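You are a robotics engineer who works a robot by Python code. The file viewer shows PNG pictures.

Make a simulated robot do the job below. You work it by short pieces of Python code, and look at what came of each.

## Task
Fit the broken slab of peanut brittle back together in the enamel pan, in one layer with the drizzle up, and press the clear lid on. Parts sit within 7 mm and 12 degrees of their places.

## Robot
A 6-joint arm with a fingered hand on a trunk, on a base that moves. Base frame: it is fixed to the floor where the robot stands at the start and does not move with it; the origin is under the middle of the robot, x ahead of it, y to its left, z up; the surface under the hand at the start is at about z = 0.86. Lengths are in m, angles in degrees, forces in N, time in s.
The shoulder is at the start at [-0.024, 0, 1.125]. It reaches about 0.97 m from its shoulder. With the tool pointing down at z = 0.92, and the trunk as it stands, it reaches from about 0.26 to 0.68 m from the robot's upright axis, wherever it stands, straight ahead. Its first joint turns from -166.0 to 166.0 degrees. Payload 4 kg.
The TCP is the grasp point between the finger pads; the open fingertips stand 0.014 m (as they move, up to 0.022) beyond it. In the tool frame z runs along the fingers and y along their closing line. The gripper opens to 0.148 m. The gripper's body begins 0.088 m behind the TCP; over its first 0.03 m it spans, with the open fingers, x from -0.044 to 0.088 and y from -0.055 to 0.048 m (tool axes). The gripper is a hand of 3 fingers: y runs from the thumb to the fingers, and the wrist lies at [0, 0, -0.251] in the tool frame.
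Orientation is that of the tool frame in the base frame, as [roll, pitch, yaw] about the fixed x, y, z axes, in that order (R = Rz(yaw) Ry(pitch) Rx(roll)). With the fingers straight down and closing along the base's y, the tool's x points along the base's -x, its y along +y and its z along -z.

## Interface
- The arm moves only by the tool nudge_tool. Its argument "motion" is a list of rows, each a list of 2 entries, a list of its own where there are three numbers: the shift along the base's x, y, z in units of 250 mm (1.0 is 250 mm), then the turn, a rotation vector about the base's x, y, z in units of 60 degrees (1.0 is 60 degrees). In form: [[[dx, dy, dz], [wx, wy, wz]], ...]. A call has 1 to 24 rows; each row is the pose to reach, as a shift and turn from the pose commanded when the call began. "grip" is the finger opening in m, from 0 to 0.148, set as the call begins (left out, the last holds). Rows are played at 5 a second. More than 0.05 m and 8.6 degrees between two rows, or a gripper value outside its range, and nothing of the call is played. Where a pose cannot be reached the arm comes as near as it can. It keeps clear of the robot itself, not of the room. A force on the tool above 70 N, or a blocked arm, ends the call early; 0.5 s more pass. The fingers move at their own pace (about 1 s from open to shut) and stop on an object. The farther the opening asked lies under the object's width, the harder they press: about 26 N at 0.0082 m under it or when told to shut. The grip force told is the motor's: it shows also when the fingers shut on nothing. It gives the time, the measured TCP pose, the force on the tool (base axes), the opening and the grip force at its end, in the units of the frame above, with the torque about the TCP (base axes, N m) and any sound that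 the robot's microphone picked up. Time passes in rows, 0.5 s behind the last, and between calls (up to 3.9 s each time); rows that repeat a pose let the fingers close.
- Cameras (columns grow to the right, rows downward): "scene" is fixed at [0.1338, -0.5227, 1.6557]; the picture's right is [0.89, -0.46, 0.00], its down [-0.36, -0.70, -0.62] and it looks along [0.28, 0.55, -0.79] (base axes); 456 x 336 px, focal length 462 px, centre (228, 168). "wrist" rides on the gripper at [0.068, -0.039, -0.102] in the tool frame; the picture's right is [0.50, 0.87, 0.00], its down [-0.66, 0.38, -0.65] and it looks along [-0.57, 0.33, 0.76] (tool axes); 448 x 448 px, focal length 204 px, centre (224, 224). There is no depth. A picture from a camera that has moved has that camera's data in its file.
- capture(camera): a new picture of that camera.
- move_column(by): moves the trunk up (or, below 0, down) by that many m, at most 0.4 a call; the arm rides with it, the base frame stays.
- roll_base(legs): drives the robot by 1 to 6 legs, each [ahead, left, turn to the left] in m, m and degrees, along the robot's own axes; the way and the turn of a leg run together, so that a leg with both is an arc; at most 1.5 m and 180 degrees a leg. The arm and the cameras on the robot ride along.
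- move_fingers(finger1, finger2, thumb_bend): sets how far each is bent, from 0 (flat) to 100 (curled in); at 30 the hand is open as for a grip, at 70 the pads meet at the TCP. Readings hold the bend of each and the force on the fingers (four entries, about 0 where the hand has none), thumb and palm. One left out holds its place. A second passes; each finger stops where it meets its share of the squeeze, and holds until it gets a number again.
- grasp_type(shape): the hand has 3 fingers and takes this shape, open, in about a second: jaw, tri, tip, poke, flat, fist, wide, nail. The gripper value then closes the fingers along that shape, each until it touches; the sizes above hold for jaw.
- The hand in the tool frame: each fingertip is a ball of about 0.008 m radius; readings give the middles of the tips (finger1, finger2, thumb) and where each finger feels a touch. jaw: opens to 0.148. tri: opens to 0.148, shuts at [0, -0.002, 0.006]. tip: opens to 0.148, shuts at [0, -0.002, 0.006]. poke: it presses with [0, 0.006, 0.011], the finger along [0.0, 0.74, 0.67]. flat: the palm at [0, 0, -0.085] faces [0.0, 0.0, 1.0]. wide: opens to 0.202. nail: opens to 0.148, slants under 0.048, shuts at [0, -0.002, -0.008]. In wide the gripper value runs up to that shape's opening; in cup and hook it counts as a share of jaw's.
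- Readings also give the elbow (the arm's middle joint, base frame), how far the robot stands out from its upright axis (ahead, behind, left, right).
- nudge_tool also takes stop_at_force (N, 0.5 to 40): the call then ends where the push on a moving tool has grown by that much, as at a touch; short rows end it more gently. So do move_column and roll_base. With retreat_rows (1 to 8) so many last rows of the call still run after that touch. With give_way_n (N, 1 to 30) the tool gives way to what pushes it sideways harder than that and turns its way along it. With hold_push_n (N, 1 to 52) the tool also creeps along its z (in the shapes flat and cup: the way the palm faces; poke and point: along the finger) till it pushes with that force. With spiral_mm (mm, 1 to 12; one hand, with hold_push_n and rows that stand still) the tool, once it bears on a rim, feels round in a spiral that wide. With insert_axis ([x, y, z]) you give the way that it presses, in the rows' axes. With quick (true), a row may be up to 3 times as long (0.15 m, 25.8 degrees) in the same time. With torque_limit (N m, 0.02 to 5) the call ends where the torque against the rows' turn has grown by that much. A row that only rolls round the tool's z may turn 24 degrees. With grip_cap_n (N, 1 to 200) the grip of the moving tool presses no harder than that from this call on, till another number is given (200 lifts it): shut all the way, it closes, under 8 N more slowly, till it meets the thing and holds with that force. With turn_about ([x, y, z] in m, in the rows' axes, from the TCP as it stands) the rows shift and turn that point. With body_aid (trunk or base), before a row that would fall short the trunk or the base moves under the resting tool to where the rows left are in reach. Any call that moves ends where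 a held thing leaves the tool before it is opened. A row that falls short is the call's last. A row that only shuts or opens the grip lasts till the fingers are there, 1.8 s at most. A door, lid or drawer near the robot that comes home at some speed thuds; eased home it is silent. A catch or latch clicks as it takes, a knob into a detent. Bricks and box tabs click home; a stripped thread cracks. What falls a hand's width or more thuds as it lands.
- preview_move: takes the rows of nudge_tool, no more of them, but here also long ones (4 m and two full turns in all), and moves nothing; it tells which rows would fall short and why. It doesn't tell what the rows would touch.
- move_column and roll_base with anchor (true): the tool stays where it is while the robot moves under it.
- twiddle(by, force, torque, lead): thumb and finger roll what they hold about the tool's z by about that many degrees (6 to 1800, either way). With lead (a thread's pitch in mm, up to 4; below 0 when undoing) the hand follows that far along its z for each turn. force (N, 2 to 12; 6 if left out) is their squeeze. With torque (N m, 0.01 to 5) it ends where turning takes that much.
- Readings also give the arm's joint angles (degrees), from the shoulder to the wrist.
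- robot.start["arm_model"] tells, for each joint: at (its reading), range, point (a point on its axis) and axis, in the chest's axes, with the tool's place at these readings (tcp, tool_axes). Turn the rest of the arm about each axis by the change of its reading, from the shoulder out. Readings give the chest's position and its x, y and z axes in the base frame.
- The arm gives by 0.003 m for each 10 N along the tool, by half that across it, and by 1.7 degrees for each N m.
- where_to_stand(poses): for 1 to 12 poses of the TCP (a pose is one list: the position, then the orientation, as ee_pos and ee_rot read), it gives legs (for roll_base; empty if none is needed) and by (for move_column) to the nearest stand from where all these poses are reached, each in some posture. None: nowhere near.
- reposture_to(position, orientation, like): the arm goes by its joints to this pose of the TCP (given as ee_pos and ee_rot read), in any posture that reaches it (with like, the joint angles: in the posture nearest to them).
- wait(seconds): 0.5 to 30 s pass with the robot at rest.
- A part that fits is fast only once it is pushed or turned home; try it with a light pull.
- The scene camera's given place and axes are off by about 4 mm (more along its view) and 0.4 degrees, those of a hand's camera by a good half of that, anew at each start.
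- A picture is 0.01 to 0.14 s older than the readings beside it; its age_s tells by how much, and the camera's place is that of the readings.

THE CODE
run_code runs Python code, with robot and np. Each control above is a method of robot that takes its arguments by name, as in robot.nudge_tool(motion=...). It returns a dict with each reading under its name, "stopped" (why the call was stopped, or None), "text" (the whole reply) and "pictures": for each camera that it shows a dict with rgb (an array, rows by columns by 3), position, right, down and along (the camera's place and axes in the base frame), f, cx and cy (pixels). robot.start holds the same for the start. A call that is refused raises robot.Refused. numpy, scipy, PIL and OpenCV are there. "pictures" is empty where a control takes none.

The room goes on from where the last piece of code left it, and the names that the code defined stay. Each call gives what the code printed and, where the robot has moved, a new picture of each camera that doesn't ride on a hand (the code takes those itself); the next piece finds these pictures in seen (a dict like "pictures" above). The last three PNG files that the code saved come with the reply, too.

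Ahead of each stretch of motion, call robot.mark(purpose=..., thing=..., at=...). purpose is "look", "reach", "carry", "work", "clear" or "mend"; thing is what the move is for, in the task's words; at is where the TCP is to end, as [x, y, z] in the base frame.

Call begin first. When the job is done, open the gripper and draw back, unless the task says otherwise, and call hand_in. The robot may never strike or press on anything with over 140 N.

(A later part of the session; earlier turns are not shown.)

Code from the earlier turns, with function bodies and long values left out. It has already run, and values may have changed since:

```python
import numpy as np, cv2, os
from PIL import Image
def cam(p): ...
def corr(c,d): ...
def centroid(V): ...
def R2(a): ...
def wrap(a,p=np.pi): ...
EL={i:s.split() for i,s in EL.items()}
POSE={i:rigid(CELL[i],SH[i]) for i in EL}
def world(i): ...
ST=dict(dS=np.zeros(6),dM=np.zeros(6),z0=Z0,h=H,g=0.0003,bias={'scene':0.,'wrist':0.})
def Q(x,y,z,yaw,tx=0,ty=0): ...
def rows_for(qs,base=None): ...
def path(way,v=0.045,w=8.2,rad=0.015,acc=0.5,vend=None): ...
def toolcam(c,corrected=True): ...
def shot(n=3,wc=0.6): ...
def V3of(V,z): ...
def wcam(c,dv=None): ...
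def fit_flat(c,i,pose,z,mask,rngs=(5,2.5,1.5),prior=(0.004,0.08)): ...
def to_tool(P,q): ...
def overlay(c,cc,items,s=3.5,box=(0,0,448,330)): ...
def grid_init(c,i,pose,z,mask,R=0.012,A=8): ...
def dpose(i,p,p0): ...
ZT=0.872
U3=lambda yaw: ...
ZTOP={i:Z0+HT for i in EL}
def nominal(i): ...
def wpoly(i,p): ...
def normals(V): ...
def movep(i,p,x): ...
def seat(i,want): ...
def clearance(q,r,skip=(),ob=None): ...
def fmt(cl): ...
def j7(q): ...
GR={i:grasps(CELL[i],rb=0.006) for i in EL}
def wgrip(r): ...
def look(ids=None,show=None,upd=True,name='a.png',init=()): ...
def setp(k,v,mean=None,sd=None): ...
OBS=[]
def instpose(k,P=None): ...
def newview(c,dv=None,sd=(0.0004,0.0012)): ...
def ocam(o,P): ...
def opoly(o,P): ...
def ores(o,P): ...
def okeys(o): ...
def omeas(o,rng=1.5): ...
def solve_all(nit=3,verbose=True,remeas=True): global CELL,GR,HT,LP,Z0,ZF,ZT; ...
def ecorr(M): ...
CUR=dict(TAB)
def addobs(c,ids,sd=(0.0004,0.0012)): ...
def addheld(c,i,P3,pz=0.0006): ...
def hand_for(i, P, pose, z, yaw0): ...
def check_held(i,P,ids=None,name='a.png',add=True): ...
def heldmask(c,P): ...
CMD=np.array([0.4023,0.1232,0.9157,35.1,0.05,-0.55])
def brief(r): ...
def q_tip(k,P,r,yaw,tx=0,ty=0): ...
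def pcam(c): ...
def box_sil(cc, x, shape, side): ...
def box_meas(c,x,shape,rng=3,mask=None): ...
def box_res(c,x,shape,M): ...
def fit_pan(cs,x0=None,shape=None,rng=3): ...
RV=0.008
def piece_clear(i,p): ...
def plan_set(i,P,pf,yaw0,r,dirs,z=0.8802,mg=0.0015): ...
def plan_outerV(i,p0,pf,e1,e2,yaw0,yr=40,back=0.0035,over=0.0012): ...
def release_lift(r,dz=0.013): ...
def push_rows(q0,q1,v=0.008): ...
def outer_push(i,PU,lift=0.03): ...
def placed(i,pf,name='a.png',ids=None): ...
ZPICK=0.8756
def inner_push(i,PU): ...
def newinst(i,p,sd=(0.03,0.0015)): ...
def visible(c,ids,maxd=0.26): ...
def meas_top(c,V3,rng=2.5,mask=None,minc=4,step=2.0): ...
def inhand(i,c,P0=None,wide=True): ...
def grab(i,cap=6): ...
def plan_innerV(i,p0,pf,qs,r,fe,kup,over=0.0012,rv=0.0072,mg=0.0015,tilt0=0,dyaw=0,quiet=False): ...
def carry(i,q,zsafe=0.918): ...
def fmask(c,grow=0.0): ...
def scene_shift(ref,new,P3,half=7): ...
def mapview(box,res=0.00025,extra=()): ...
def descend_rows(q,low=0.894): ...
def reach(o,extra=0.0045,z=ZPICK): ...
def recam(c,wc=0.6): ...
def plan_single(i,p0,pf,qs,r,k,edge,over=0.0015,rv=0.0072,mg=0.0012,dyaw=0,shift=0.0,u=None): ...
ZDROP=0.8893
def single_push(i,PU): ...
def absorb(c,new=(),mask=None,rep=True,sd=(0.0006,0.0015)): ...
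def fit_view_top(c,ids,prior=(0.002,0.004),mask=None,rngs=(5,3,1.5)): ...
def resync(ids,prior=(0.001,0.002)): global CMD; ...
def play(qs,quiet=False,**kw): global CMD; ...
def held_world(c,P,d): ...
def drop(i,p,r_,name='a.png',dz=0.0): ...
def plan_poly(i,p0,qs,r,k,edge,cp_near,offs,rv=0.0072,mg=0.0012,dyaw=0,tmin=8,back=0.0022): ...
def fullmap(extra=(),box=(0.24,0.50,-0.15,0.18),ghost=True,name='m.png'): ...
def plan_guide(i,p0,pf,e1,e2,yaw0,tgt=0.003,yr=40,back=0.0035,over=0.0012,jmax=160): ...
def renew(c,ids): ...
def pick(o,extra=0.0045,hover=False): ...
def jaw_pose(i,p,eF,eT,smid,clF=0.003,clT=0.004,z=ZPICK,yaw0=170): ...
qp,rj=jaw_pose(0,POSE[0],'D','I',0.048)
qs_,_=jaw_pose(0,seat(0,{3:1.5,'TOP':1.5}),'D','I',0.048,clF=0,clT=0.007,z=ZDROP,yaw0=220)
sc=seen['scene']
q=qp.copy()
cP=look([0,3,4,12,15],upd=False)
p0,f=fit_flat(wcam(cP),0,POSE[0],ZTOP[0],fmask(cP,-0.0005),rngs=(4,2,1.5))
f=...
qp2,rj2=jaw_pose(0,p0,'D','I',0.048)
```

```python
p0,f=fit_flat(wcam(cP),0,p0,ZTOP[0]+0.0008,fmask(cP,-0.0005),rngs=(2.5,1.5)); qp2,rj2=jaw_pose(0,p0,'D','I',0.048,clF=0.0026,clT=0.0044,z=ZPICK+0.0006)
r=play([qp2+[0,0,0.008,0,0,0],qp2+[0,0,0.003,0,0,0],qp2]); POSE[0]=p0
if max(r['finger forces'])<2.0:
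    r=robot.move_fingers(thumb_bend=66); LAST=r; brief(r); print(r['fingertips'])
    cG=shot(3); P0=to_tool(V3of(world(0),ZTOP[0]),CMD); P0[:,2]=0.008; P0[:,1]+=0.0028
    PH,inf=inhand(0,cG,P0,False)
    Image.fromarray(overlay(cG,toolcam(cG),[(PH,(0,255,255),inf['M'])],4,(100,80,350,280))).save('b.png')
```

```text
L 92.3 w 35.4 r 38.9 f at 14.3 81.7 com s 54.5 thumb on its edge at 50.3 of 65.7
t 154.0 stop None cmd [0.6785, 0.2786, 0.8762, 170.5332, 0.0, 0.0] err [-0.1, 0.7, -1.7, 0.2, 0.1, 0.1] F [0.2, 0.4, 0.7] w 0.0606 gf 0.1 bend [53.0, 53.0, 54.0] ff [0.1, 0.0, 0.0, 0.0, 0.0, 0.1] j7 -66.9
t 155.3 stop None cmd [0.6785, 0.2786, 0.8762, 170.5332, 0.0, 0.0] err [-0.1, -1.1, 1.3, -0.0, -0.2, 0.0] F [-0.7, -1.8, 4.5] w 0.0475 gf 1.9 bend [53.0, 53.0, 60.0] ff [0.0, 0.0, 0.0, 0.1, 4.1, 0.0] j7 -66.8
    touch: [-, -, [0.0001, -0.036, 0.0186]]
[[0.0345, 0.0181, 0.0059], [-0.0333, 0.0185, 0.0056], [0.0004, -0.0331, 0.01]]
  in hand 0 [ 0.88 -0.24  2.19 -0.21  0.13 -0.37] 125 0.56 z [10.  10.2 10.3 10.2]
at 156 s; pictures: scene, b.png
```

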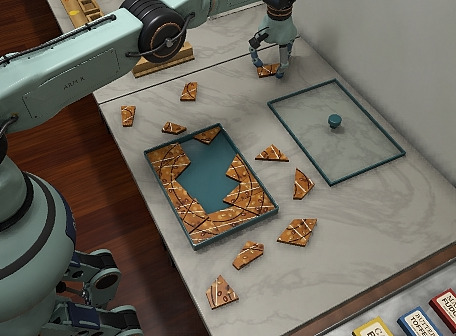

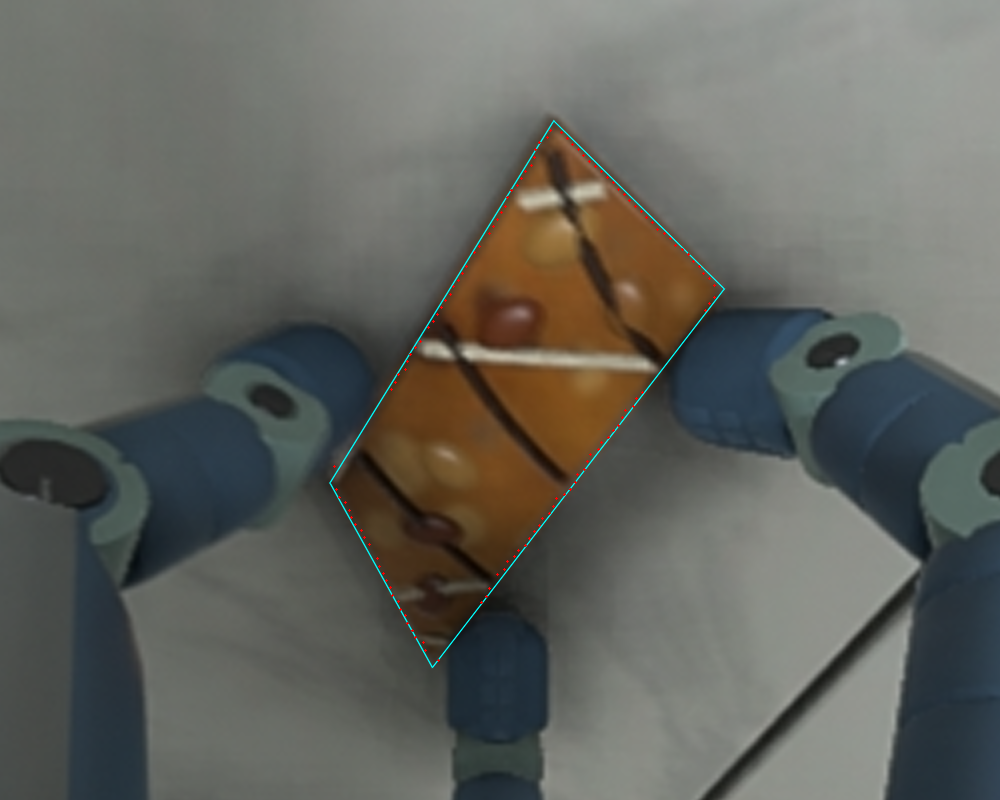

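```python
robot.mark(purpose='mend',thing='brittle piece 0',at=[float(x) for x in CMD[:3]])
r=grab(0)
cG=shot(3); P0=PH.copy(); P0[:,2]=0.008
PH,inf=inhand(0,cG,P0,False)
Image.fromarray(overlay(cG,toolcam(cG),[(PH,(0,255,255),inf['M'])],4,(100,80,350,280))).save('b.png')
```

```text
t 156.4 stop None cmd [0.6785, 0.2786, 0.8762, 170.5332, 0.0, 0.0] err [-1.2, 0.4, 0.5, 0.1, 0.1, 0.2] F [-0.2, 0.9, 1.2] w 0.0436 gf 5.2 bend [55.0, 54.0, 61.0] ff [2.7, 1.5, 0.0, 0.0, 4.5, 0.1] j7 -66.9
    touch: [[0.0299, 0.0127, 0.0066], [-0.0323, 0.0126, 0.0073], [-0.0002, -0.0218, 0.0079]]
[[0.0303, 0.0189, 0.006], [-0.0321, 0.0196, 0.0058], [0.0006, -0.028, 0.0074]]
  in hand 0 [-0.29  2.21  0.22  1.26 -0.02  0.33] 109 0.55 z [8.6 7.9 7.8 8.6]
at 156 s; pictures: scene, b.png
```

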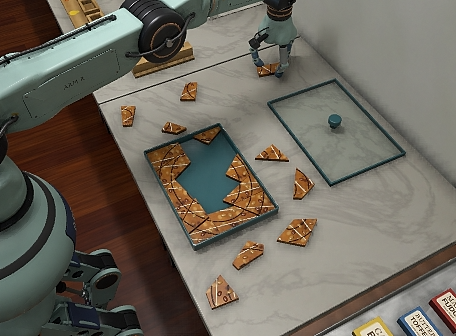

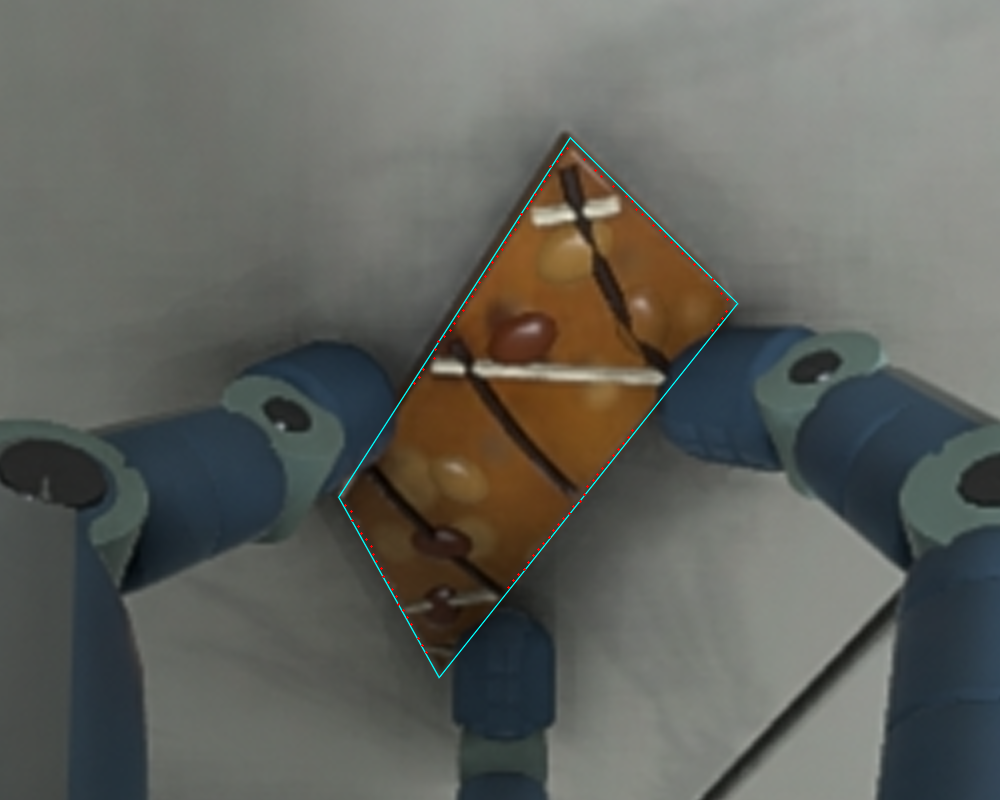

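```python
RO=0.036; pf=seat(0,{3:0,'TOP':0})
S=plan_set(0,PH,pf,222,RO,range(150,231,5),z=0.8808)
for s,a,p,q in S[:6]: print('set',round(s*1e3),a,q.round(4),fmt(clearance(q,RO,skip=[0])))
S2=plan_set(0,PH,pf,222,RO,range(150,231,5),z=ZDROP)
for s,a,p,q in S2[:6]: print('drop',round(s*1e3),a,q.round(4),fmt(clearance(q,RO,skip=[0])))
s,a,p,q=S[0]; keep=POSE[0],ZTOP[0]; POSE[0]=p; ZTOP[0]=ZT
PU=plan_outerV(0,p,pf,'D','H',q[3],yr=70)
fullmap([(q,RO,(0,160,0))]+([(PU['q0'],PU['r'],(255,0,0)),(PU['q1'],PU['r'],(0,0,255))] if PU else []),ghost=False); POSE[0],ZTOP[0]=keep
```

```text
set 35 175 [  0.3901   0.0688   0.8808 221.8925   0.       0.    ] [(12.7, 2), (1.5, 18), (1.6, 3)]
set 39 180 [  0.386    0.0657   0.8808 221.8925   0.       0.    ] [(13.5, 2), (5.2, 18), (1.8, 3)]
set 44 185 [  0.3812   0.0619   0.8808 221.8925   0.       0.    ] [(14.7, 2), (10.0, 18), (1.9, 3)]
set 50 190 [  0.3757   0.057    0.8808 221.8925   0.       0.    ] [(16.4, 2), (15.7, 18), (1.5, 3)]
set 59 195 [  0.368    0.0505   0.8808 221.8925   0.       0.    ] [(15.3, 1), (21.6, 2), (1.7, 3)]
set 63 200 [  0.3658   0.0442   0.8808 221.8925   0.       0.    ] [(12.8, 1), (19.7, 2), (2.1, 3)]
drop 9 160 [  0.4165   0.0688   0.8893 221.8925   0.       0.    ] [(30.1, 2), (13.7, 18), (1.8, 'TOP')]
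drop 9 165 [  0.4163   0.0681   0.8893 221.8925   0.       0.    ] [(30.4, 2), (14.2, 18), (2.0, 'TOP')]
drop 9 170 [  0.4161   0.0673   0.8893 221.8925   0.       0.    ] [(30.7, 2), (14.3, 'TOP'), (2.2, 'TOP')]
drop 9 175 [  0.416    0.0665   0.8893 221.8925   0.       0.    ] [(31.1, 2), (14.4, 'TOP'), (2.2, 'TOP')]
drop 9 180 [  0.416    0.0657   0.8893 221.8925   0.       0.    ] [(31.6, 2), (14.5, 'TOP'), (2.3, 'TOP')]
drop 9 185 [  0.416    0.0649   0.8893 221.8925   0.       0.    ] [(32.1, 2), (14.4, 'TOP'), (2.2, 'TOP')]
at 156 s; pictures: m.png
```

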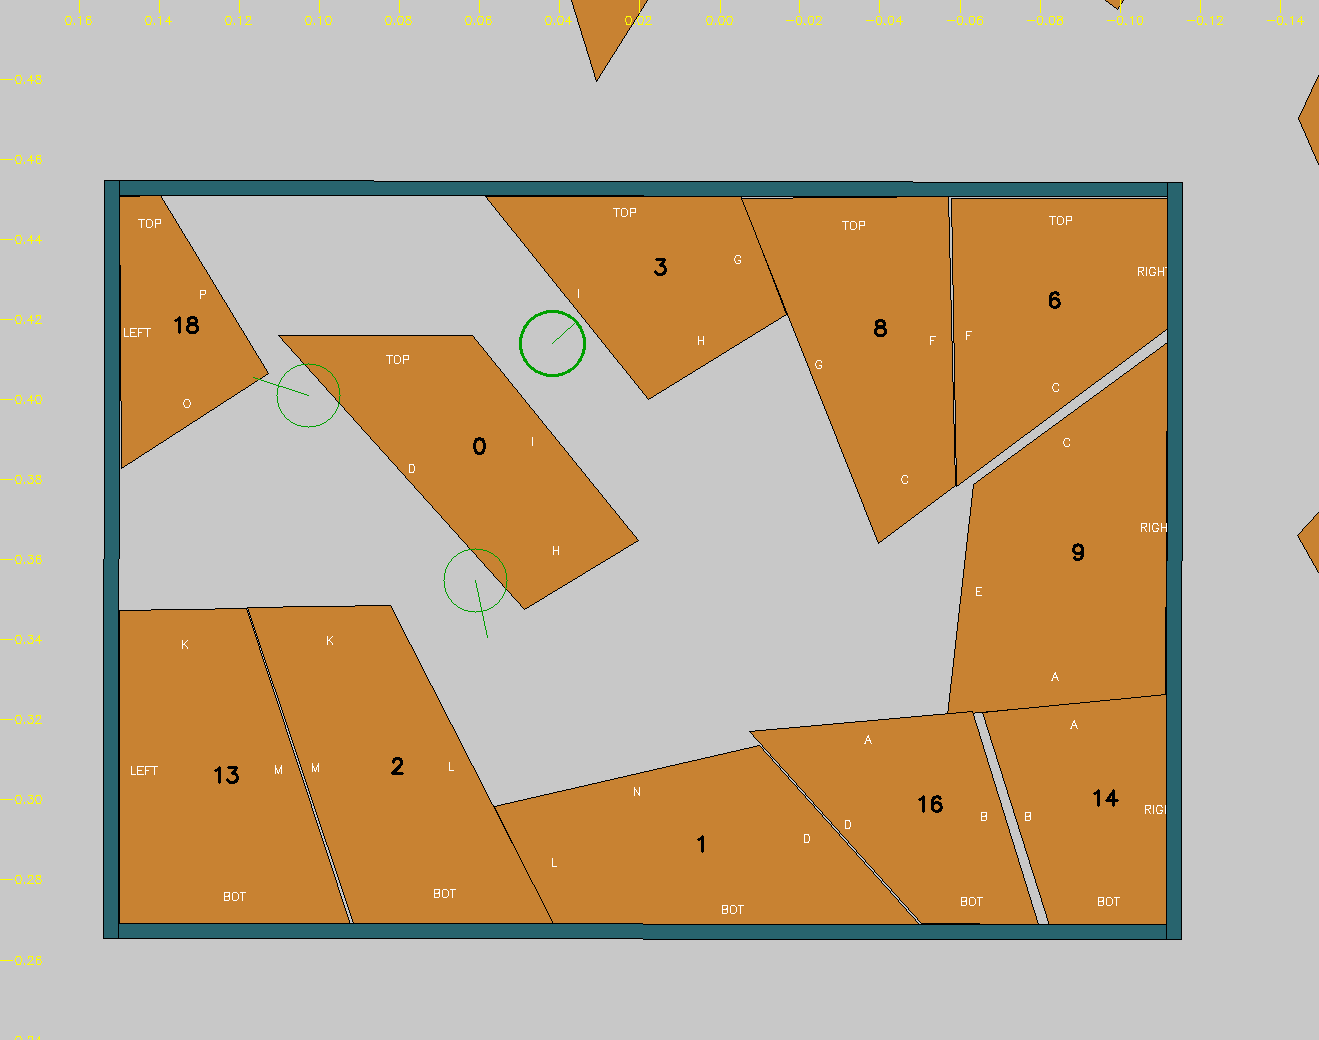

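```python
p=movep(0,pf,[-0.0098,0.0012,0]); q=hand_for(0,PH,p,ZDROP+0.0005,222); print(q,fmt(clearance(q,0.037,skip=[0])),piece_clear(0,p))
keep=POSE[0],ZTOP[0]; POSE[0]=p; ZTOP[0]=ZT
PU=plan_outerV(0,p,pf,'D','H',q[3],yr=70)
fullmap([(q,RO,(0,160,0))]+([(PU['q0'],PU['r'],(255,0,0)),(PU['q1'],PU['r'],(0,0,255))] if PU else []),ghost=False); POSE[0],ZTOP[0]=keep
```

```text
[  0.41518543   0.06692887   0.8898     221.89250545   0.           0.        ] [(30.1, 2), (14.2, 18), (2.5, 'TOP')] 0.007076013937239519
  outerV yaw 188 r 24 fingers (1, 2) miss 8.2 between 2.9 mg 11.8 clear 2.6 len 9.9
at 156 s; pictures: m.png
```

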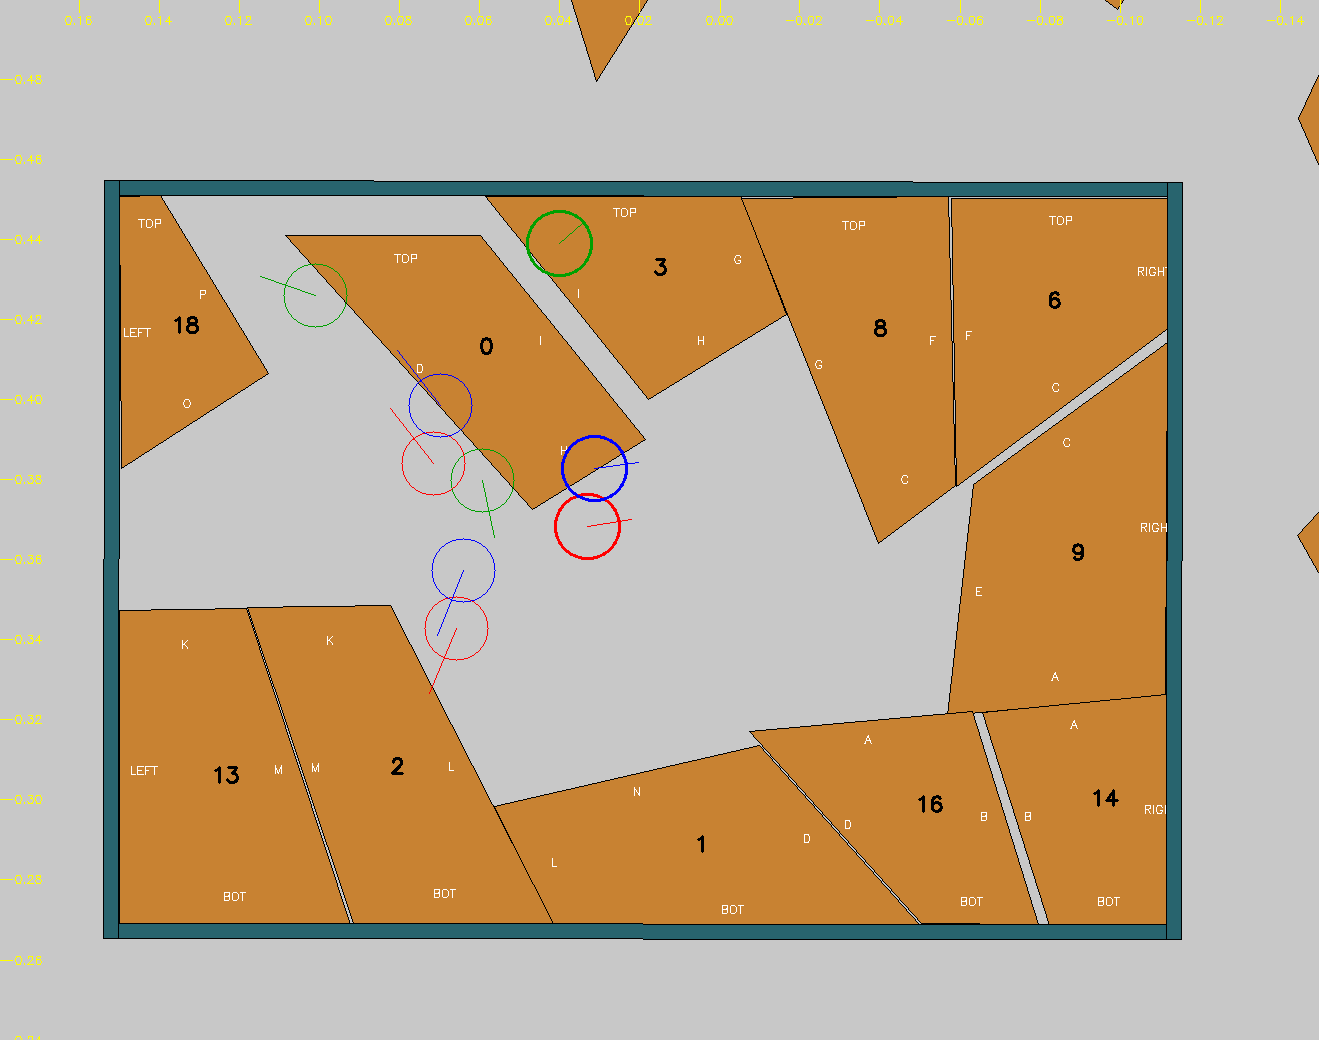

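```python
robot.mark(purpose='carry',thing='brittle piece 0',at=[float(x) for x in q[:3]])
r=play([CMD+[0,0,0.003,0,0,0],CMD+[0,0,0.008,0,0,0]]); print(r['fingertips'])
cG=shot(3); PH1,inf=inhand(0,cG,PH,False)
Image.fromarray(overlay(cG,toolcam(cG),[(PH1,(0,255,255),inf['M'])],4,(100,80,350,280))).save('b.png')
```

```text
t 157.3 stop None cmd [0.6785, 0.2786, 0.8842, 170.5332, 0.0, 0.0] err [-1.0, -1.0, 0.2, 0.1, 0.1, 0.2] F [0.0, -0.6, -1.1] w 0.0421 gf 6.4 bend [58.0, 57.0, 61.0] ff [4.1, 3.9, 0.1, 0.0, 7.3, 0.0] j7 -66.9
    touch: [[0.0258, 0.0147, 0.0133], [-0.0277, 0.0146, 0.0132], [0.0003, -0.0199, 0.0064]]
[[0.0251, 0.0176, 0.0052], [-0.027, 0.019, 0.0055], [-0.0004, -0.0253, 0.0057]]
  in hand 0 [ 1.18 -0.79  0.13  2.32  2.64 -2.04] 103 0.78 z [ 7.3  5.8  8.7 11.6]
at 157 s; pictures: scene, b.png
```

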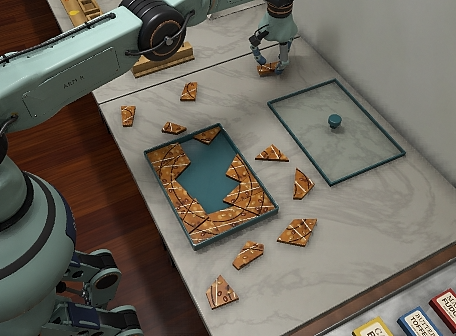

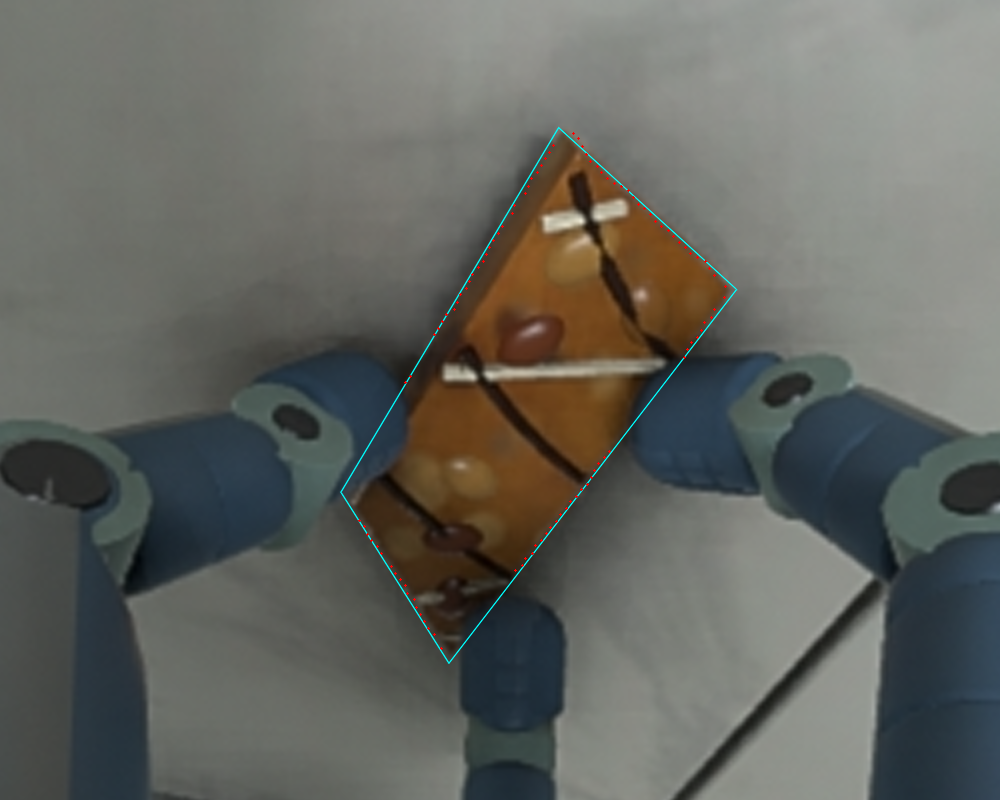

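```python
robot.mark(purpose='mend',thing='brittle piece 0',at=[float(x) for x in CMD[:3]])
r=play([CMD.copy(),CMD.copy()],grip=wgrip(0.039))
cP=shot(3); cc=wcam(cP); m=fmask(cP,-0.0005); CUR[0]=None
p1=grid_init(cc,0,POSE[0],ZTOP[0]+0.0005,m,R=0.007,A=8); p0,f=fit_flat(cc,0,p1,ZTOP[0]+0.0005,m,rngs=(3,2,1.5)); print(dpose(0,p0,POSE[0]),f['sd'],f['n'],f['med']); POSE[0]=p0
Image.fromarray(overlay(cP,cc,[(V3of(world(0),ZTOP[0]+0.0005),(0,255,0),f['M'])],4,(100,80,350,280))).save('b.png')
qp2,rj2=jaw_pose(0,p0,'D','I',0.050,clF=0.00295,clT=0.0059,z=ZPICK+0.0002); print((qp2-CMD).round(4),rj2)
```

```text
t 158.6 stop None cmd [0.6785, 0.2786, 0.8842, 170.5332, 0.0, 0.0] err [-1.0, -1.0, 0.2, 0.1, 0.0, 0.2] F [-0.3, -0.5, -0.4] w 0.0629 gf 0.0 bend [53.0, 53.0, 53.0] ff [0.0, 0.0, 0.0, 0.1, 0.0, 0.1] j7 -66.9
[ 0.37  5.43 -0.13] [0.16 0.09 0.07] 140 0.44
  L 92.3 w 35.3 r 40.1 f at 15.3 84.7 com s 54.5 thumb on its edge at 48.3 of 65.7
[-0.0016  0.0055 -0.0084 -0.1341  0.      0.    ] 0.040069471386979895
at 159 s; pictures: scene, b.png
```

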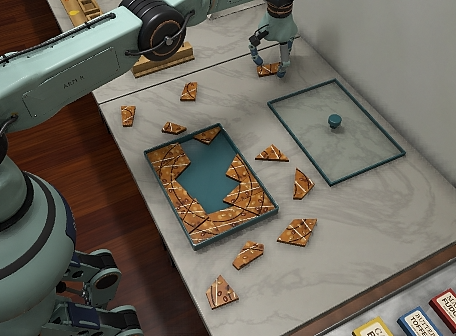

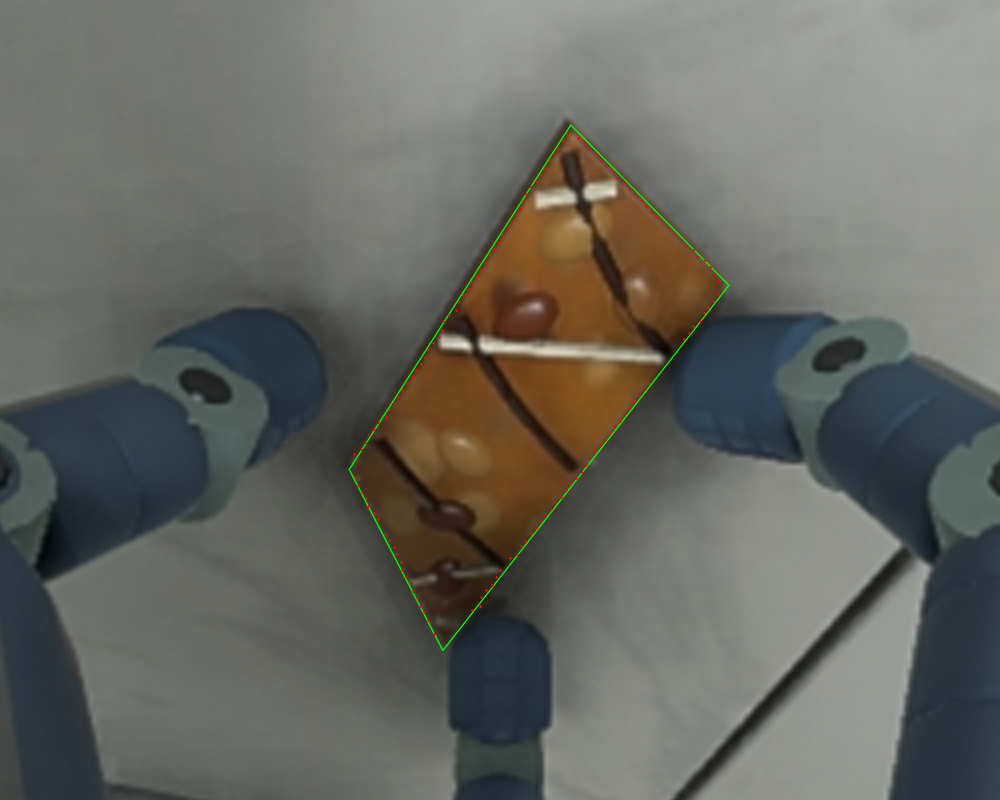

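```python
qp2,rj2=jaw_pose(0,p0,'D','I',0.052,clF=0.0024,clT=0.0048,z=ZPICK+0.0003)
robot.mark(purpose='mend',thing='brittle piece 0',at=[float(x) for x in qp2[:3]])
r=play([qp2+[0,0,0.008,0,0,0],qp2+[0,0,0.003,0,0,0],qp2])
if max(r['finger forces'])<1.5:
    r=play([CMD.copy()]*2,grip=wgrip(0.031),grip_cap_n=6); print(r['fingertips'])
    cG=shot(3); PH,inf=inhand(0,cG,None,False)
    Image.fromarray(overlay(cG,toolcam(cG),[(PH,(0,255,255),inf['M'])],4,(100,80,350,280))).save('b.png')
```

```text
L 92.3 w 35.2 r 38.9 f at 18.3 85.7 com s 54.5 thumb on its edge at 46.3 of 65.7
t 159.5 stop None cmd [0.6749, 0.2845, 0.8759, 170.3991, 0.0, 0.0] err [0.6, -0.8, 0.0, 0.2, 0.0, 0.2] F [-0.4, -1.0, 0.3] w 0.0624 gf 0.1 bend [53.0, 53.0, 53.0] ff [0.1, 0.0, 0.1, 0.1, 0.0, 0.1] j7 -66.3
t 160.8 stop None cmd [0.6749, 0.2845, 0.8759, 170.3991, 0.0, 0.0] err [-0.2, 0.7, 1.2, 0.2, 0.1, 0.2] F [-0.4, -0.9, 1.1] w 0.0465 gf 4.2 bend [61.0, 60.0, 57.0] ff [2.8, 2.5, 0.0, 0.0, 5.2, 0.0] j7 -66.3
    touch: [[0.0216, 0.0092, 0.0066], [-0.0227, 0.0091, 0.0072], [0.0003, -0.0259, 0.0068]]
[[0.0222, 0.0147, 0.0051], [-0.023, 0.0148, 0.0043], [0.0005, -0.0323, 0.0052]]
  in hand 0 [-0.13  0.2   0.9   0.22 -0.14 -0.04] 112 0.43 z [9.1 9.  8.8 8.8]
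at 161 s; pictures: scene, b.png
```

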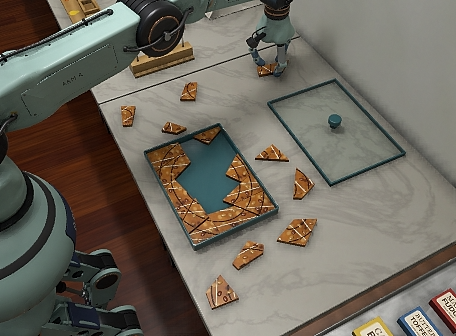

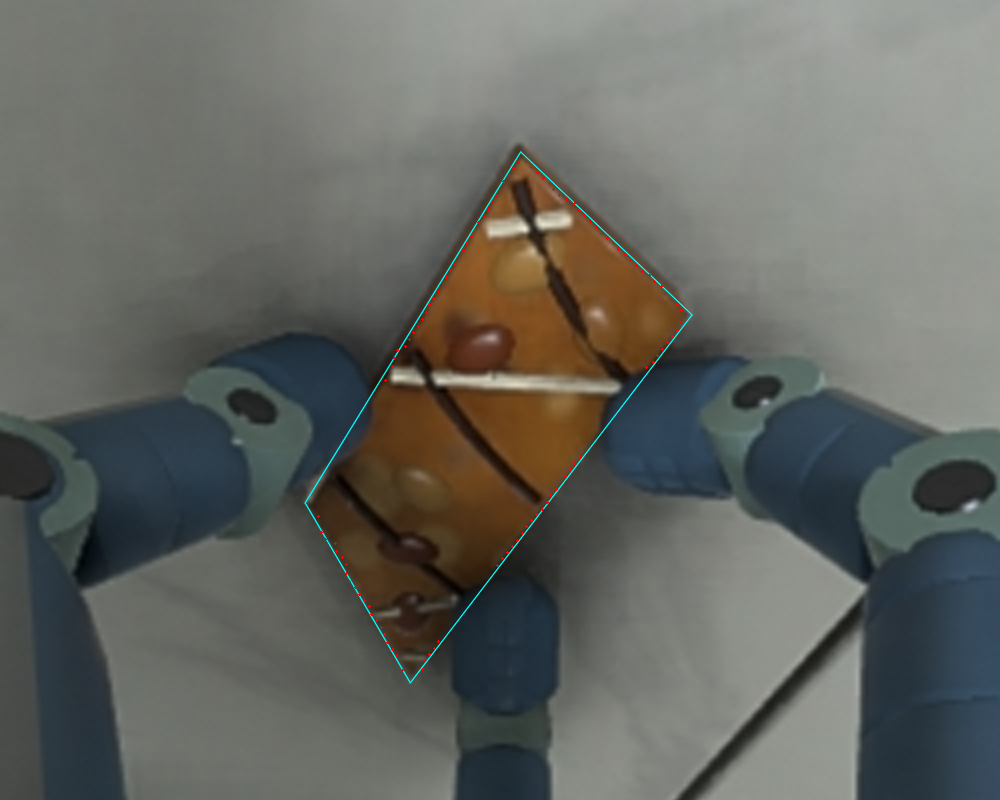

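```python
robot.mark(purpose='carry',thing='brittle piece 0',at=[float(x) for x in q[:3]])
r=play([CMD+[0,0,0.002,0,0,0],CMD+[0,0,0.005,0,0,0]]); print(r['fingertips'])
cG=shot(3); PH1,inf=inhand(0,cG,PH,False)
Image.fromarray(overlay(cG,toolcam(cG),[(PH1,(0,255,255),inf['M'])],4,(100,80,350,280))).save('b.png')
```

```text
t 161.7 stop None cmd [0.6749, 0.2845, 0.8809, 170.3991, 0.0, 0.0] err [0.9, 0.0, 0.8, 0.2, 0.1, 0.1] F [0.6, 0.7, -0.4] w 0.046 gf 1.7 bend [60.0, 59.0, 57.0] ff [1.0, 0.9, 0.0, 0.1, 1.8, 0.1] j7 -66.3
    touch: [[0.024, 0.01, 0.0142], [-0.025, 0.0106, 0.0142], [0.0, -0.0237, 0.0073]]
[[0.0242, 0.0152, 0.0058], [-0.0233, 0.0149, 0.0049], [-0.0003, -0.0304, 0.0059]]
  in hand 0 [ 1.53 -0.65  0.06  0.06  2.6  -1.61] 90 0.59 z [ 7.3  7.  10.  11.5]
at 162 s; pictures: scene, b.png
```

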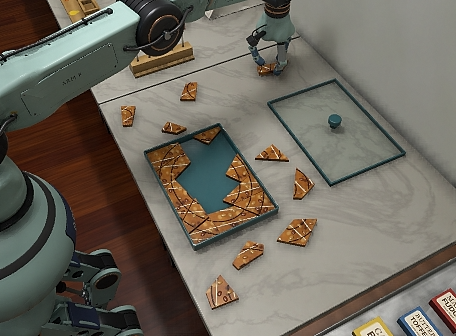

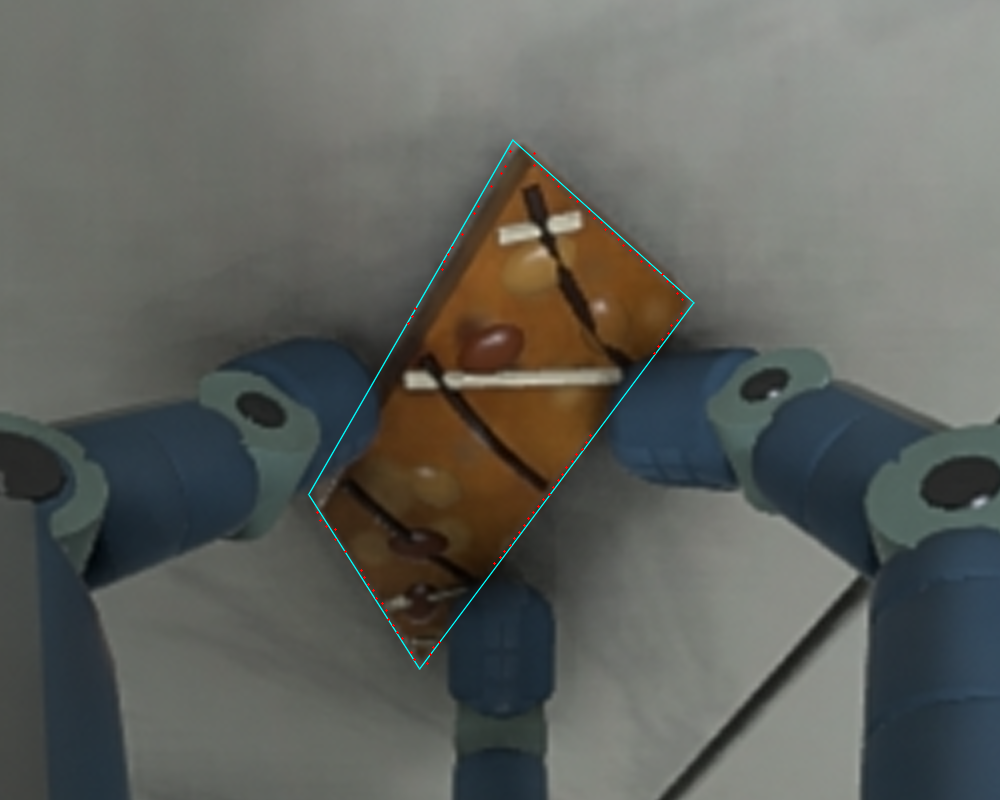

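```python
def uneq(i,edges,bmax=24,rv=0.0065,mgmin=0.007,rmin=0.012):
    p=nominal(i); V=wpoly(i,p); N=normals(V); com=centroid(V); es=[EL[i].index(e) for e in edges]; out=[]
    xs=np.arange(-0.03,0.0301,0.001); C=com+np.array(np.meshgrid(xs,xs)).reshape(2,-1).T
    for yaw in np.arange(-120,260,2.0):
        U=U3(yaw); b=[np.degrees(np.arccos(np.clip(U[k]@N[e],-1,1))) for k,e in enumerate(es)]
        if max(b)>bmax: continue
        R=np.array([(rv+(V[e]-C)@N[e])/(U[k]@N[e]) for k,e in enumerate(es)]).T
        CP=np.stack([C+R[:,k:k+1]*U[k]-rv*N[e] for k,e in enumerate(es)],1)
        mg=np.array([np.minimum((CP[:,k]-V[e])@np.array([-N[e][1],N[e][0]]),(V[(e+1)%len(V)]-CP[:,k])@np.array([-N[e][1],N[e][0]])) for k,e in enumerate(es)]).T
        for j in np.where((mg.min(1)>mgmin)&(R.min(1)>rmin))[0]:
            T=CP[j]; T=T if np.cross(np.r_[T[1]-T[0],0],np.r_[T[2]-T[0],0])[2]>0 else T[::-1]
            cm=min((T[k]-com)@normals(T)[k] for k in range(3))
            # how far the three normals miss a common point
            A=np.array([[-N[e][1],N[e][0]] for e in es]); y=np.array([A[k]@CP[j,k] for k in range(3)]); res=np.linalg.norm(A@np.linalg.lstsq(A,y,rcond=None)[0]-y)
            out.append(dict(yaw=yaw,c=C[j],R=R[j],b=b,mg=mg[j],com=cm,res=res,cost=max(b)-0.8*min(mg[j].min()*1e3,11)-0.5*min(cm*1e3,2)+0.5*res*1e3+0.15*np.ptp(R[j])*1e3))
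    return sorted(out,key=lambda x:x['cost'])
for ed in (['D','TOP','H'],['H','D','TOP'],['TOP','H','D']):
    G=uneq(0,ed); print(ed,len(G))
    for g in G[:4]: print('  yaw',g['yaw'],'c',g['c'].round(4),'R',(g['R']*1e3).round(1),'b',np.round(g['b']),'mg',(g['mg']*1e3).round(1),'com %.1f res %.1f'%(g['com']*1e3,g['res']*1e3))
for i in [13,2,1,14,16,9,6]:
    d={}
    for g in GR[i]:
        k=' '.join(sorted(EL[i][e] for e in g['es']))
        if k not in d or g['beta']<d[k]['beta']: d[k]=g
    print(i,{k:'b%.0f r%.0f com%.0f'%(g['beta'],g['r']*1e3,g['com']*1e3) for k,g in d.items()})
```

```text
['D', 'TOP', 'H'] 826
  yaw 142.0 c [0.4216 0.0776] R [12.4 35.4 59.5] b [20.  8. 20.] mg [38.9 11.1 16.3] com 6.7 res 6.2
  yaw 142.0 c [0.4226 0.0776] R [13.1 34.4 60.4] b [20.  8. 20.] mg [37.9 11.3 15.5] com 7.0 res 6.4
  yaw 142.0 c [0.4236 0.0776] R [13.8 33.4 61.3] b [20.  8. 20.] mg [36.9 11.4 14.7] com 7.3 res 6.6
  yaw 142.0 c [0.4246 0.0776] R [14.5 32.4 62.3] b [20.  8. 20.] mg [35.9 11.6 13.8] com 7.6 res 6.8
['H', 'D', 'TOP'] 1098
  yaw -98.0 c [0.4216 0.0776] R [59.5 12.4 35.4] b [20. 20.  8.] mg [16.3 38.9 11.1] com 6.7 res 6.2
  yaw -98.0 c [0.4226 0.0776] R [60.4 13.1 34.4] b [20. 20.  8.] mg [15.5 37.9 11.3] com 7.0 res 6.4
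  yaw -98.0 c [0.4236 0.0776] R [61.3 13.8 33.4] b [20. 20.  8.] mg [14.7 36.9 11.4] com 7.3 res 6.6
  yaw -98.0 c [0.4246 0.0776] R [62.3 14.5 32.4] b [20. 20.  8.] mg [13.8 35.9 11.6] com 7.6 res 6.8
['TOP', 'H', 'D'] 826
  yaw 22.0 c [0.4216 0.0776] R [35.4 59.5 12.4] b [ 8. 20. 20.] mg [11.1 16.3 38.9] com 6.7 res 6.2
  yaw 22.0 c [0.4226 0.0776] R [34.4 60.4 13.1] b [ 8. 20. 20.] mg [11.3 15.5 37.9] com 7.0 res 6.4
  yaw 22.0 c [0.4236 0.0776] R [33.4 61.3 13.8] b [ 8. 20. 20.] mg [11.4 14.7 36.9] com 7.3 res 6.6
  yaw 22.0 c [0.4246 0.0776] R [32.4 62.3 14.5] b [ 8. 20. 20.] mg [11.6 13.8 35.9] com 7.6 res 6.8
13 {'BOT LEFT M': 'b21 r32 com5', 'K LEFT M': 'b39 r33 com1'}
2 {'K L M': 'b36 r29 com-9', 'BOT L M': 'b27 r30 com-3'}
1 {'BOT D N': 'b30 r30 com4', 'BOT L N': 'b37 r30 com-4'}
14 {'A B RIGHT': 'b22 r27 com8', 'B BOT RIGHT': 'b39 r30 com10'}
16 {'A B D': 'b22 r27 com9', 'B BOT D': 'b43 r32 com8'}
9 {'A E RIGHT': 'b27 r35 com10', 'C E RIGHT': 'b37 r37 com13'}
6 {'C F RIGHT': 'b40 r38 com14', 'C F TOP': 'b15 r31 com9'}
at 162 s; pictures: none, as the robot has not moved
```

```python
G=uneq(0,['D','TOP','H'],bmax=23)
for lim in (4,10,16):
    G2=[g for g in G if abs(g['R'][0]-g['R'][1])*1e3<lim and g['R'][2]<0.074]
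    for g in G2[:3]: print(lim,'  yaw',g['yaw'],'c',g['c'].round(4),'R',(g['R']*1e3).round(1),'b',np.round(g['b']),'mg',(g['mg']*1e3).round(1),'com %.1f res %.1f'%(g['com']*1e3,g['res']*1e3))
def g2q(i,g,p,z):
    pn=nominal(i); rot=wrap(p[0]-pn[0],2*np.pi); c=R2(rot)@(g['c']-pn[1])+p[1]; return Q(*c,z,g['yaw']+np.degrees(rot))
g=[g for g in G if abs(g['R'][0]-g['R'][1])*1e3<4 and g['R'][2]<0.074][0]
qg=g2q(0,g,POSE[0],ZPICK); print(qg)
print(robot.preview_move(motion=rows_for([qg+[0,0,0.015,0,0,0],qg,qg+[0,0,0.03,0,0,0]]))['text'][:400]); print(LAST['joint angles'])
```

```text
4   yaw 140.0 c [0.4316 0.0746] R [22.1 25.5 66.1] b [22. 10. 18.] mg [29.4  8.6  8.4] com 6.8 res 5.0
4   yaw 140.0 c [0.4326 0.0776] R [20.5 24.4 68.7] b [22. 10. 18.] mg [27.2 11.8  9.7] com 6.8 res 5.9
4   yaw 140.0 c [0.4326 0.0766] R [21.3 24.4 68.1] b [22. 10. 18.] mg [27.6 10.8  9. ] com 6.6 res 5.7
10   yaw 140.0 c [0.4296 0.0776] R [18.3 27.5 66. ] b [22. 10. 18.] mg [30.3 11.3 12.1] com 8.3 res 5.3
10   yaw 140.0 c [0.4306 0.0776] R [19.  26.5 66.9] b [22. 10. 18.] mg [29.3 11.5 11.3] com 7.8 res 5.5
10   yaw 140.0 c [0.4306 0.0766] R [19.8 26.5 66.3] b [22. 10. 18.] mg [29.6 10.5 10.6] com 7.6 res 5.3
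16   yaw 142.0 c [0.4256 0.0766] R [16.  31.4 62.6] b [20.  8. 20.] mg [35.3 10.7 12.3] com 8.7 res 6.7
16   yaw 142.0 c [0.4266 0.0766] R [16.7 30.4 63.5] b [20.  8. 20.] mg [34.3 10.8 11.5] com 8.8 res 6.9
16   yaw 142.0 c [0.4266 0.0776] R [15.9 30.4 64.1] b [20.  8. 20.] mg [33.9 11.8 12.1] com 8.2 res 7.1
[ 0.68818783  0.27715344  0.8756     88.43989075  0.          0.        ]
would fall short: row 1, 2, 3 (row 1: the arm is stretched; short by 0.008 m and 30.0 degrees; no clear posture reaches the last pose from here; it does with the base 0.1 m ahead and 0.0 to the left; it does with the tool turned by [0.0, -15.0, 0.0] degrees about the base axes; with body_aid the robot looks for a place from which the rows are in reach)
fingertips at the last pose, as now bent (bas
[-14.1, 71.3, 0.0, 22.4, -1.8, 78.9, -66.3]
at 162 s; pictures: scene
```

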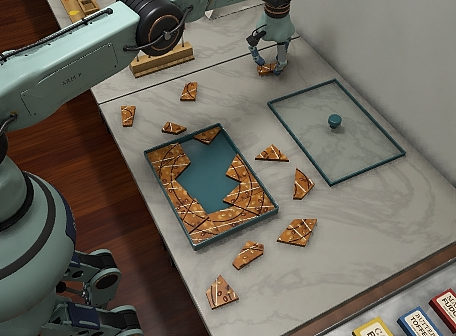

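```python
g=[g for g in G if abs(g['R'][0]-g['R'][1])*1e3<10 and g['R'][2]<0.074][2]; print(g)
d=np.array([-0.035,-0.008]); q1=CMD+[*d,-0.001,0,0,0]
robot.mark(purpose='mend',thing='brittle piece 0',at=[float(x) for x in q1[:3]])
r=play(path([q1],v=0.02))
POSE[0]=movep(0,POSE[0],[*d,0]); qg=g2q(0,g,movep(0,POSE[0],[0,0.002,0]),0.889)
robot.mark(purpose='mend',thing='brittle piece 0',at=[float(x) for x in qg[:3]])
q2=CMD.copy(); save=CMD.copy(); CMD[2]=0.888; rows=[q2,q2+[0,0,0.002,0,0,0],CMD.copy()]+path([qg]); CMD[:]=save
r=play(rows,grip=wgrip(0.036))
cP=shot(3); cc=wcam(cP); m=fmask(cP,-0.0005)
p1=grid_init(cc,0,POSE[0],ZTOP[0]+0.0004,m,R=0.008,A=8); p0,f=fit_flat(cc,0,p1,ZTOP[0]+0.0004,m,rngs=(3,2,1.5)); print(dpose(0,p0,POSE[0]),f['sd'],f['n'],f['med']); POSE[0]=p0
Image.fromarray(overlay(cP,cc,[(V3of(world(0),ZTOP[0]+0.0004),(0,255,0),f['M'])],3)).save('a.png')
qg2=g2q(0,g,p0,ZPICK); print((qg2-CMD).round(4))
```

```text
{'yaw': np.float64(140.0), 'c': array([0.43060664, 0.07659783]), 'R': array([0.01982486, 0.02647098, 0.06632182]), 'b': [np.float64(21.959240435726546), np.float64(9.942704184698918), np.float64(18.32955391498398)], 'mg': array([0.02964095, 0.01046641, 0.010594  ]), 'com': np.float64(0.0076112935383663375), 'res': np.float64(0.0052970508450970195), 'cost': np.float64(22.20918214439289)}
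t 162.7 stop None cmd [0.6399, 0.2765, 0.8799, 170.3991, 0.0, 0.0] err [0.1, 0.1, 1.0, 0.2, 0.2, -0.1] F [-0.2, 0.6, 2.2] w 0.045 gf 1.1 bend [60.0, 59.0, 58.0] ff [1.8, 1.3, 0.0, 0.1, 0.8, 0.0] j7 -65.7
    touch: [[0.0234, 0.0102, 0.0121], [-0.0249, 0.0102, 0.0107], [-0.0005, -0.0248, 0.0075]]
t 166.5 stop None cmd [0.6541, 0.2732, 0.889, 88.4399, 0.0, 0.0] err [-0.2, 0.6, 0.7, 0.1, 0.2, -0.3] F [-0.2, -0.8, 0.8] w 0.0543 gf 0.1 bend [55.0, 55.0, 55.0] ff [0.1, 0.0, 0.0, 0.1, 0.1, 0.0] j7 15.7
[ 1.18 -0.23  0.13] [0.16 0.12 0.08] 121 0.54
[ 0.0012 -0.0022 -0.0134  0.1266  0.      0.    ]
at 167 s; pictures: scene, a.png
```

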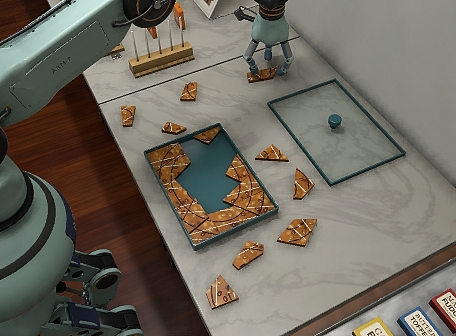

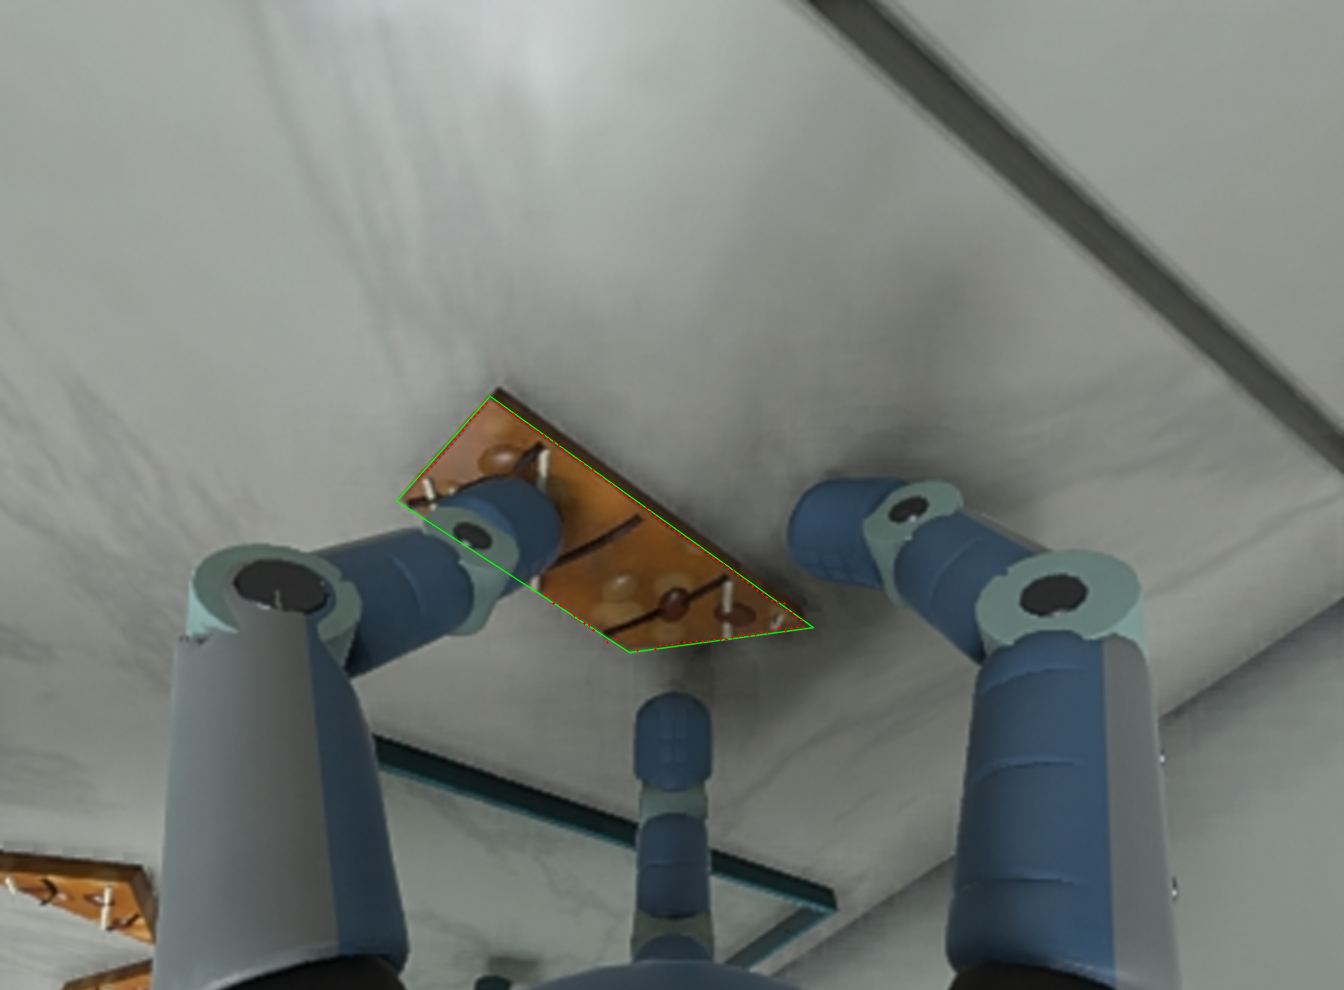

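```python
g=[g for g in G if abs(g['R'][0]-g['R'][1])*1e3<4 and g['R'][2]<0.074][2]; print(g['R'],g['mg'])
qg2=g2q(0,g,p0,ZPICK)
robot.mark(purpose='reach',thing='brittle piece 0',at=[float(x) for x in qg2[:3]])
r=play([qg2+[0,0,0.019,0,0,0]])
r=robot.move_fingers(thumb_bend=30); LAST=r; brief(r); print(r['fingertips'])
```

```text
[0.02126667 0.02444049 0.06811496] [0.02761455 0.010819   0.00898003]
t 167.2 stop None cmd [0.6566, 0.2694, 0.8946, 88.5664, 0.0, 0.0] err [0.1, -0.0, -1.0, 0.0, 0.2, -0.2] F [-0.1, 0.6, 0.3] w 0.0543 gf 0.0 bend [55.0, 55.0, 55.0] ff [0.0, 0.0, 0.0, 0.0, 0.1, 0.0] j7 15.2
t 168.5 stop None cmd [0.6566, 0.2694, 0.8946, 88.5664, 0.0, 0.0] err [0.0, -0.1, -0.8, 0.0, 0.2, -0.2] F [1.0, -1.1, -0.5] w 0.0646 gf 0.1 bend [55.0, 55.0, 47.0] ff [0.0, 0.0, 0.0, 0.0, 0.0, 0.0] j7 15.2
[[0.031, 0.0176, 0.0061], [-0.0313, 0.0178, 0.0066], [0.0004, -0.0551, 0.0076]]
at 168 s; pictures: scene
```

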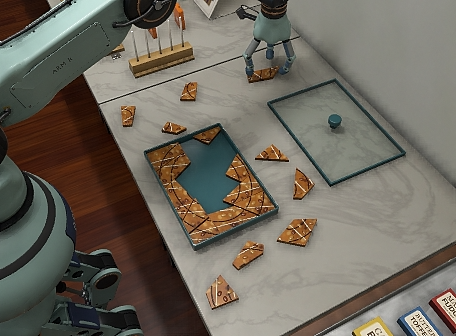

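```python
r=robot.capture(camera='wrist'); print({k:r[k] for k in r if k in('time','bend','fingertips','width')})
Image.fromarray(cv2.resize(r['pictures']['wrist']['rgb'],None,fx=2,fy=2)).save('a.png')
```

```text
{}
at 168 s; pictures: a.png
```

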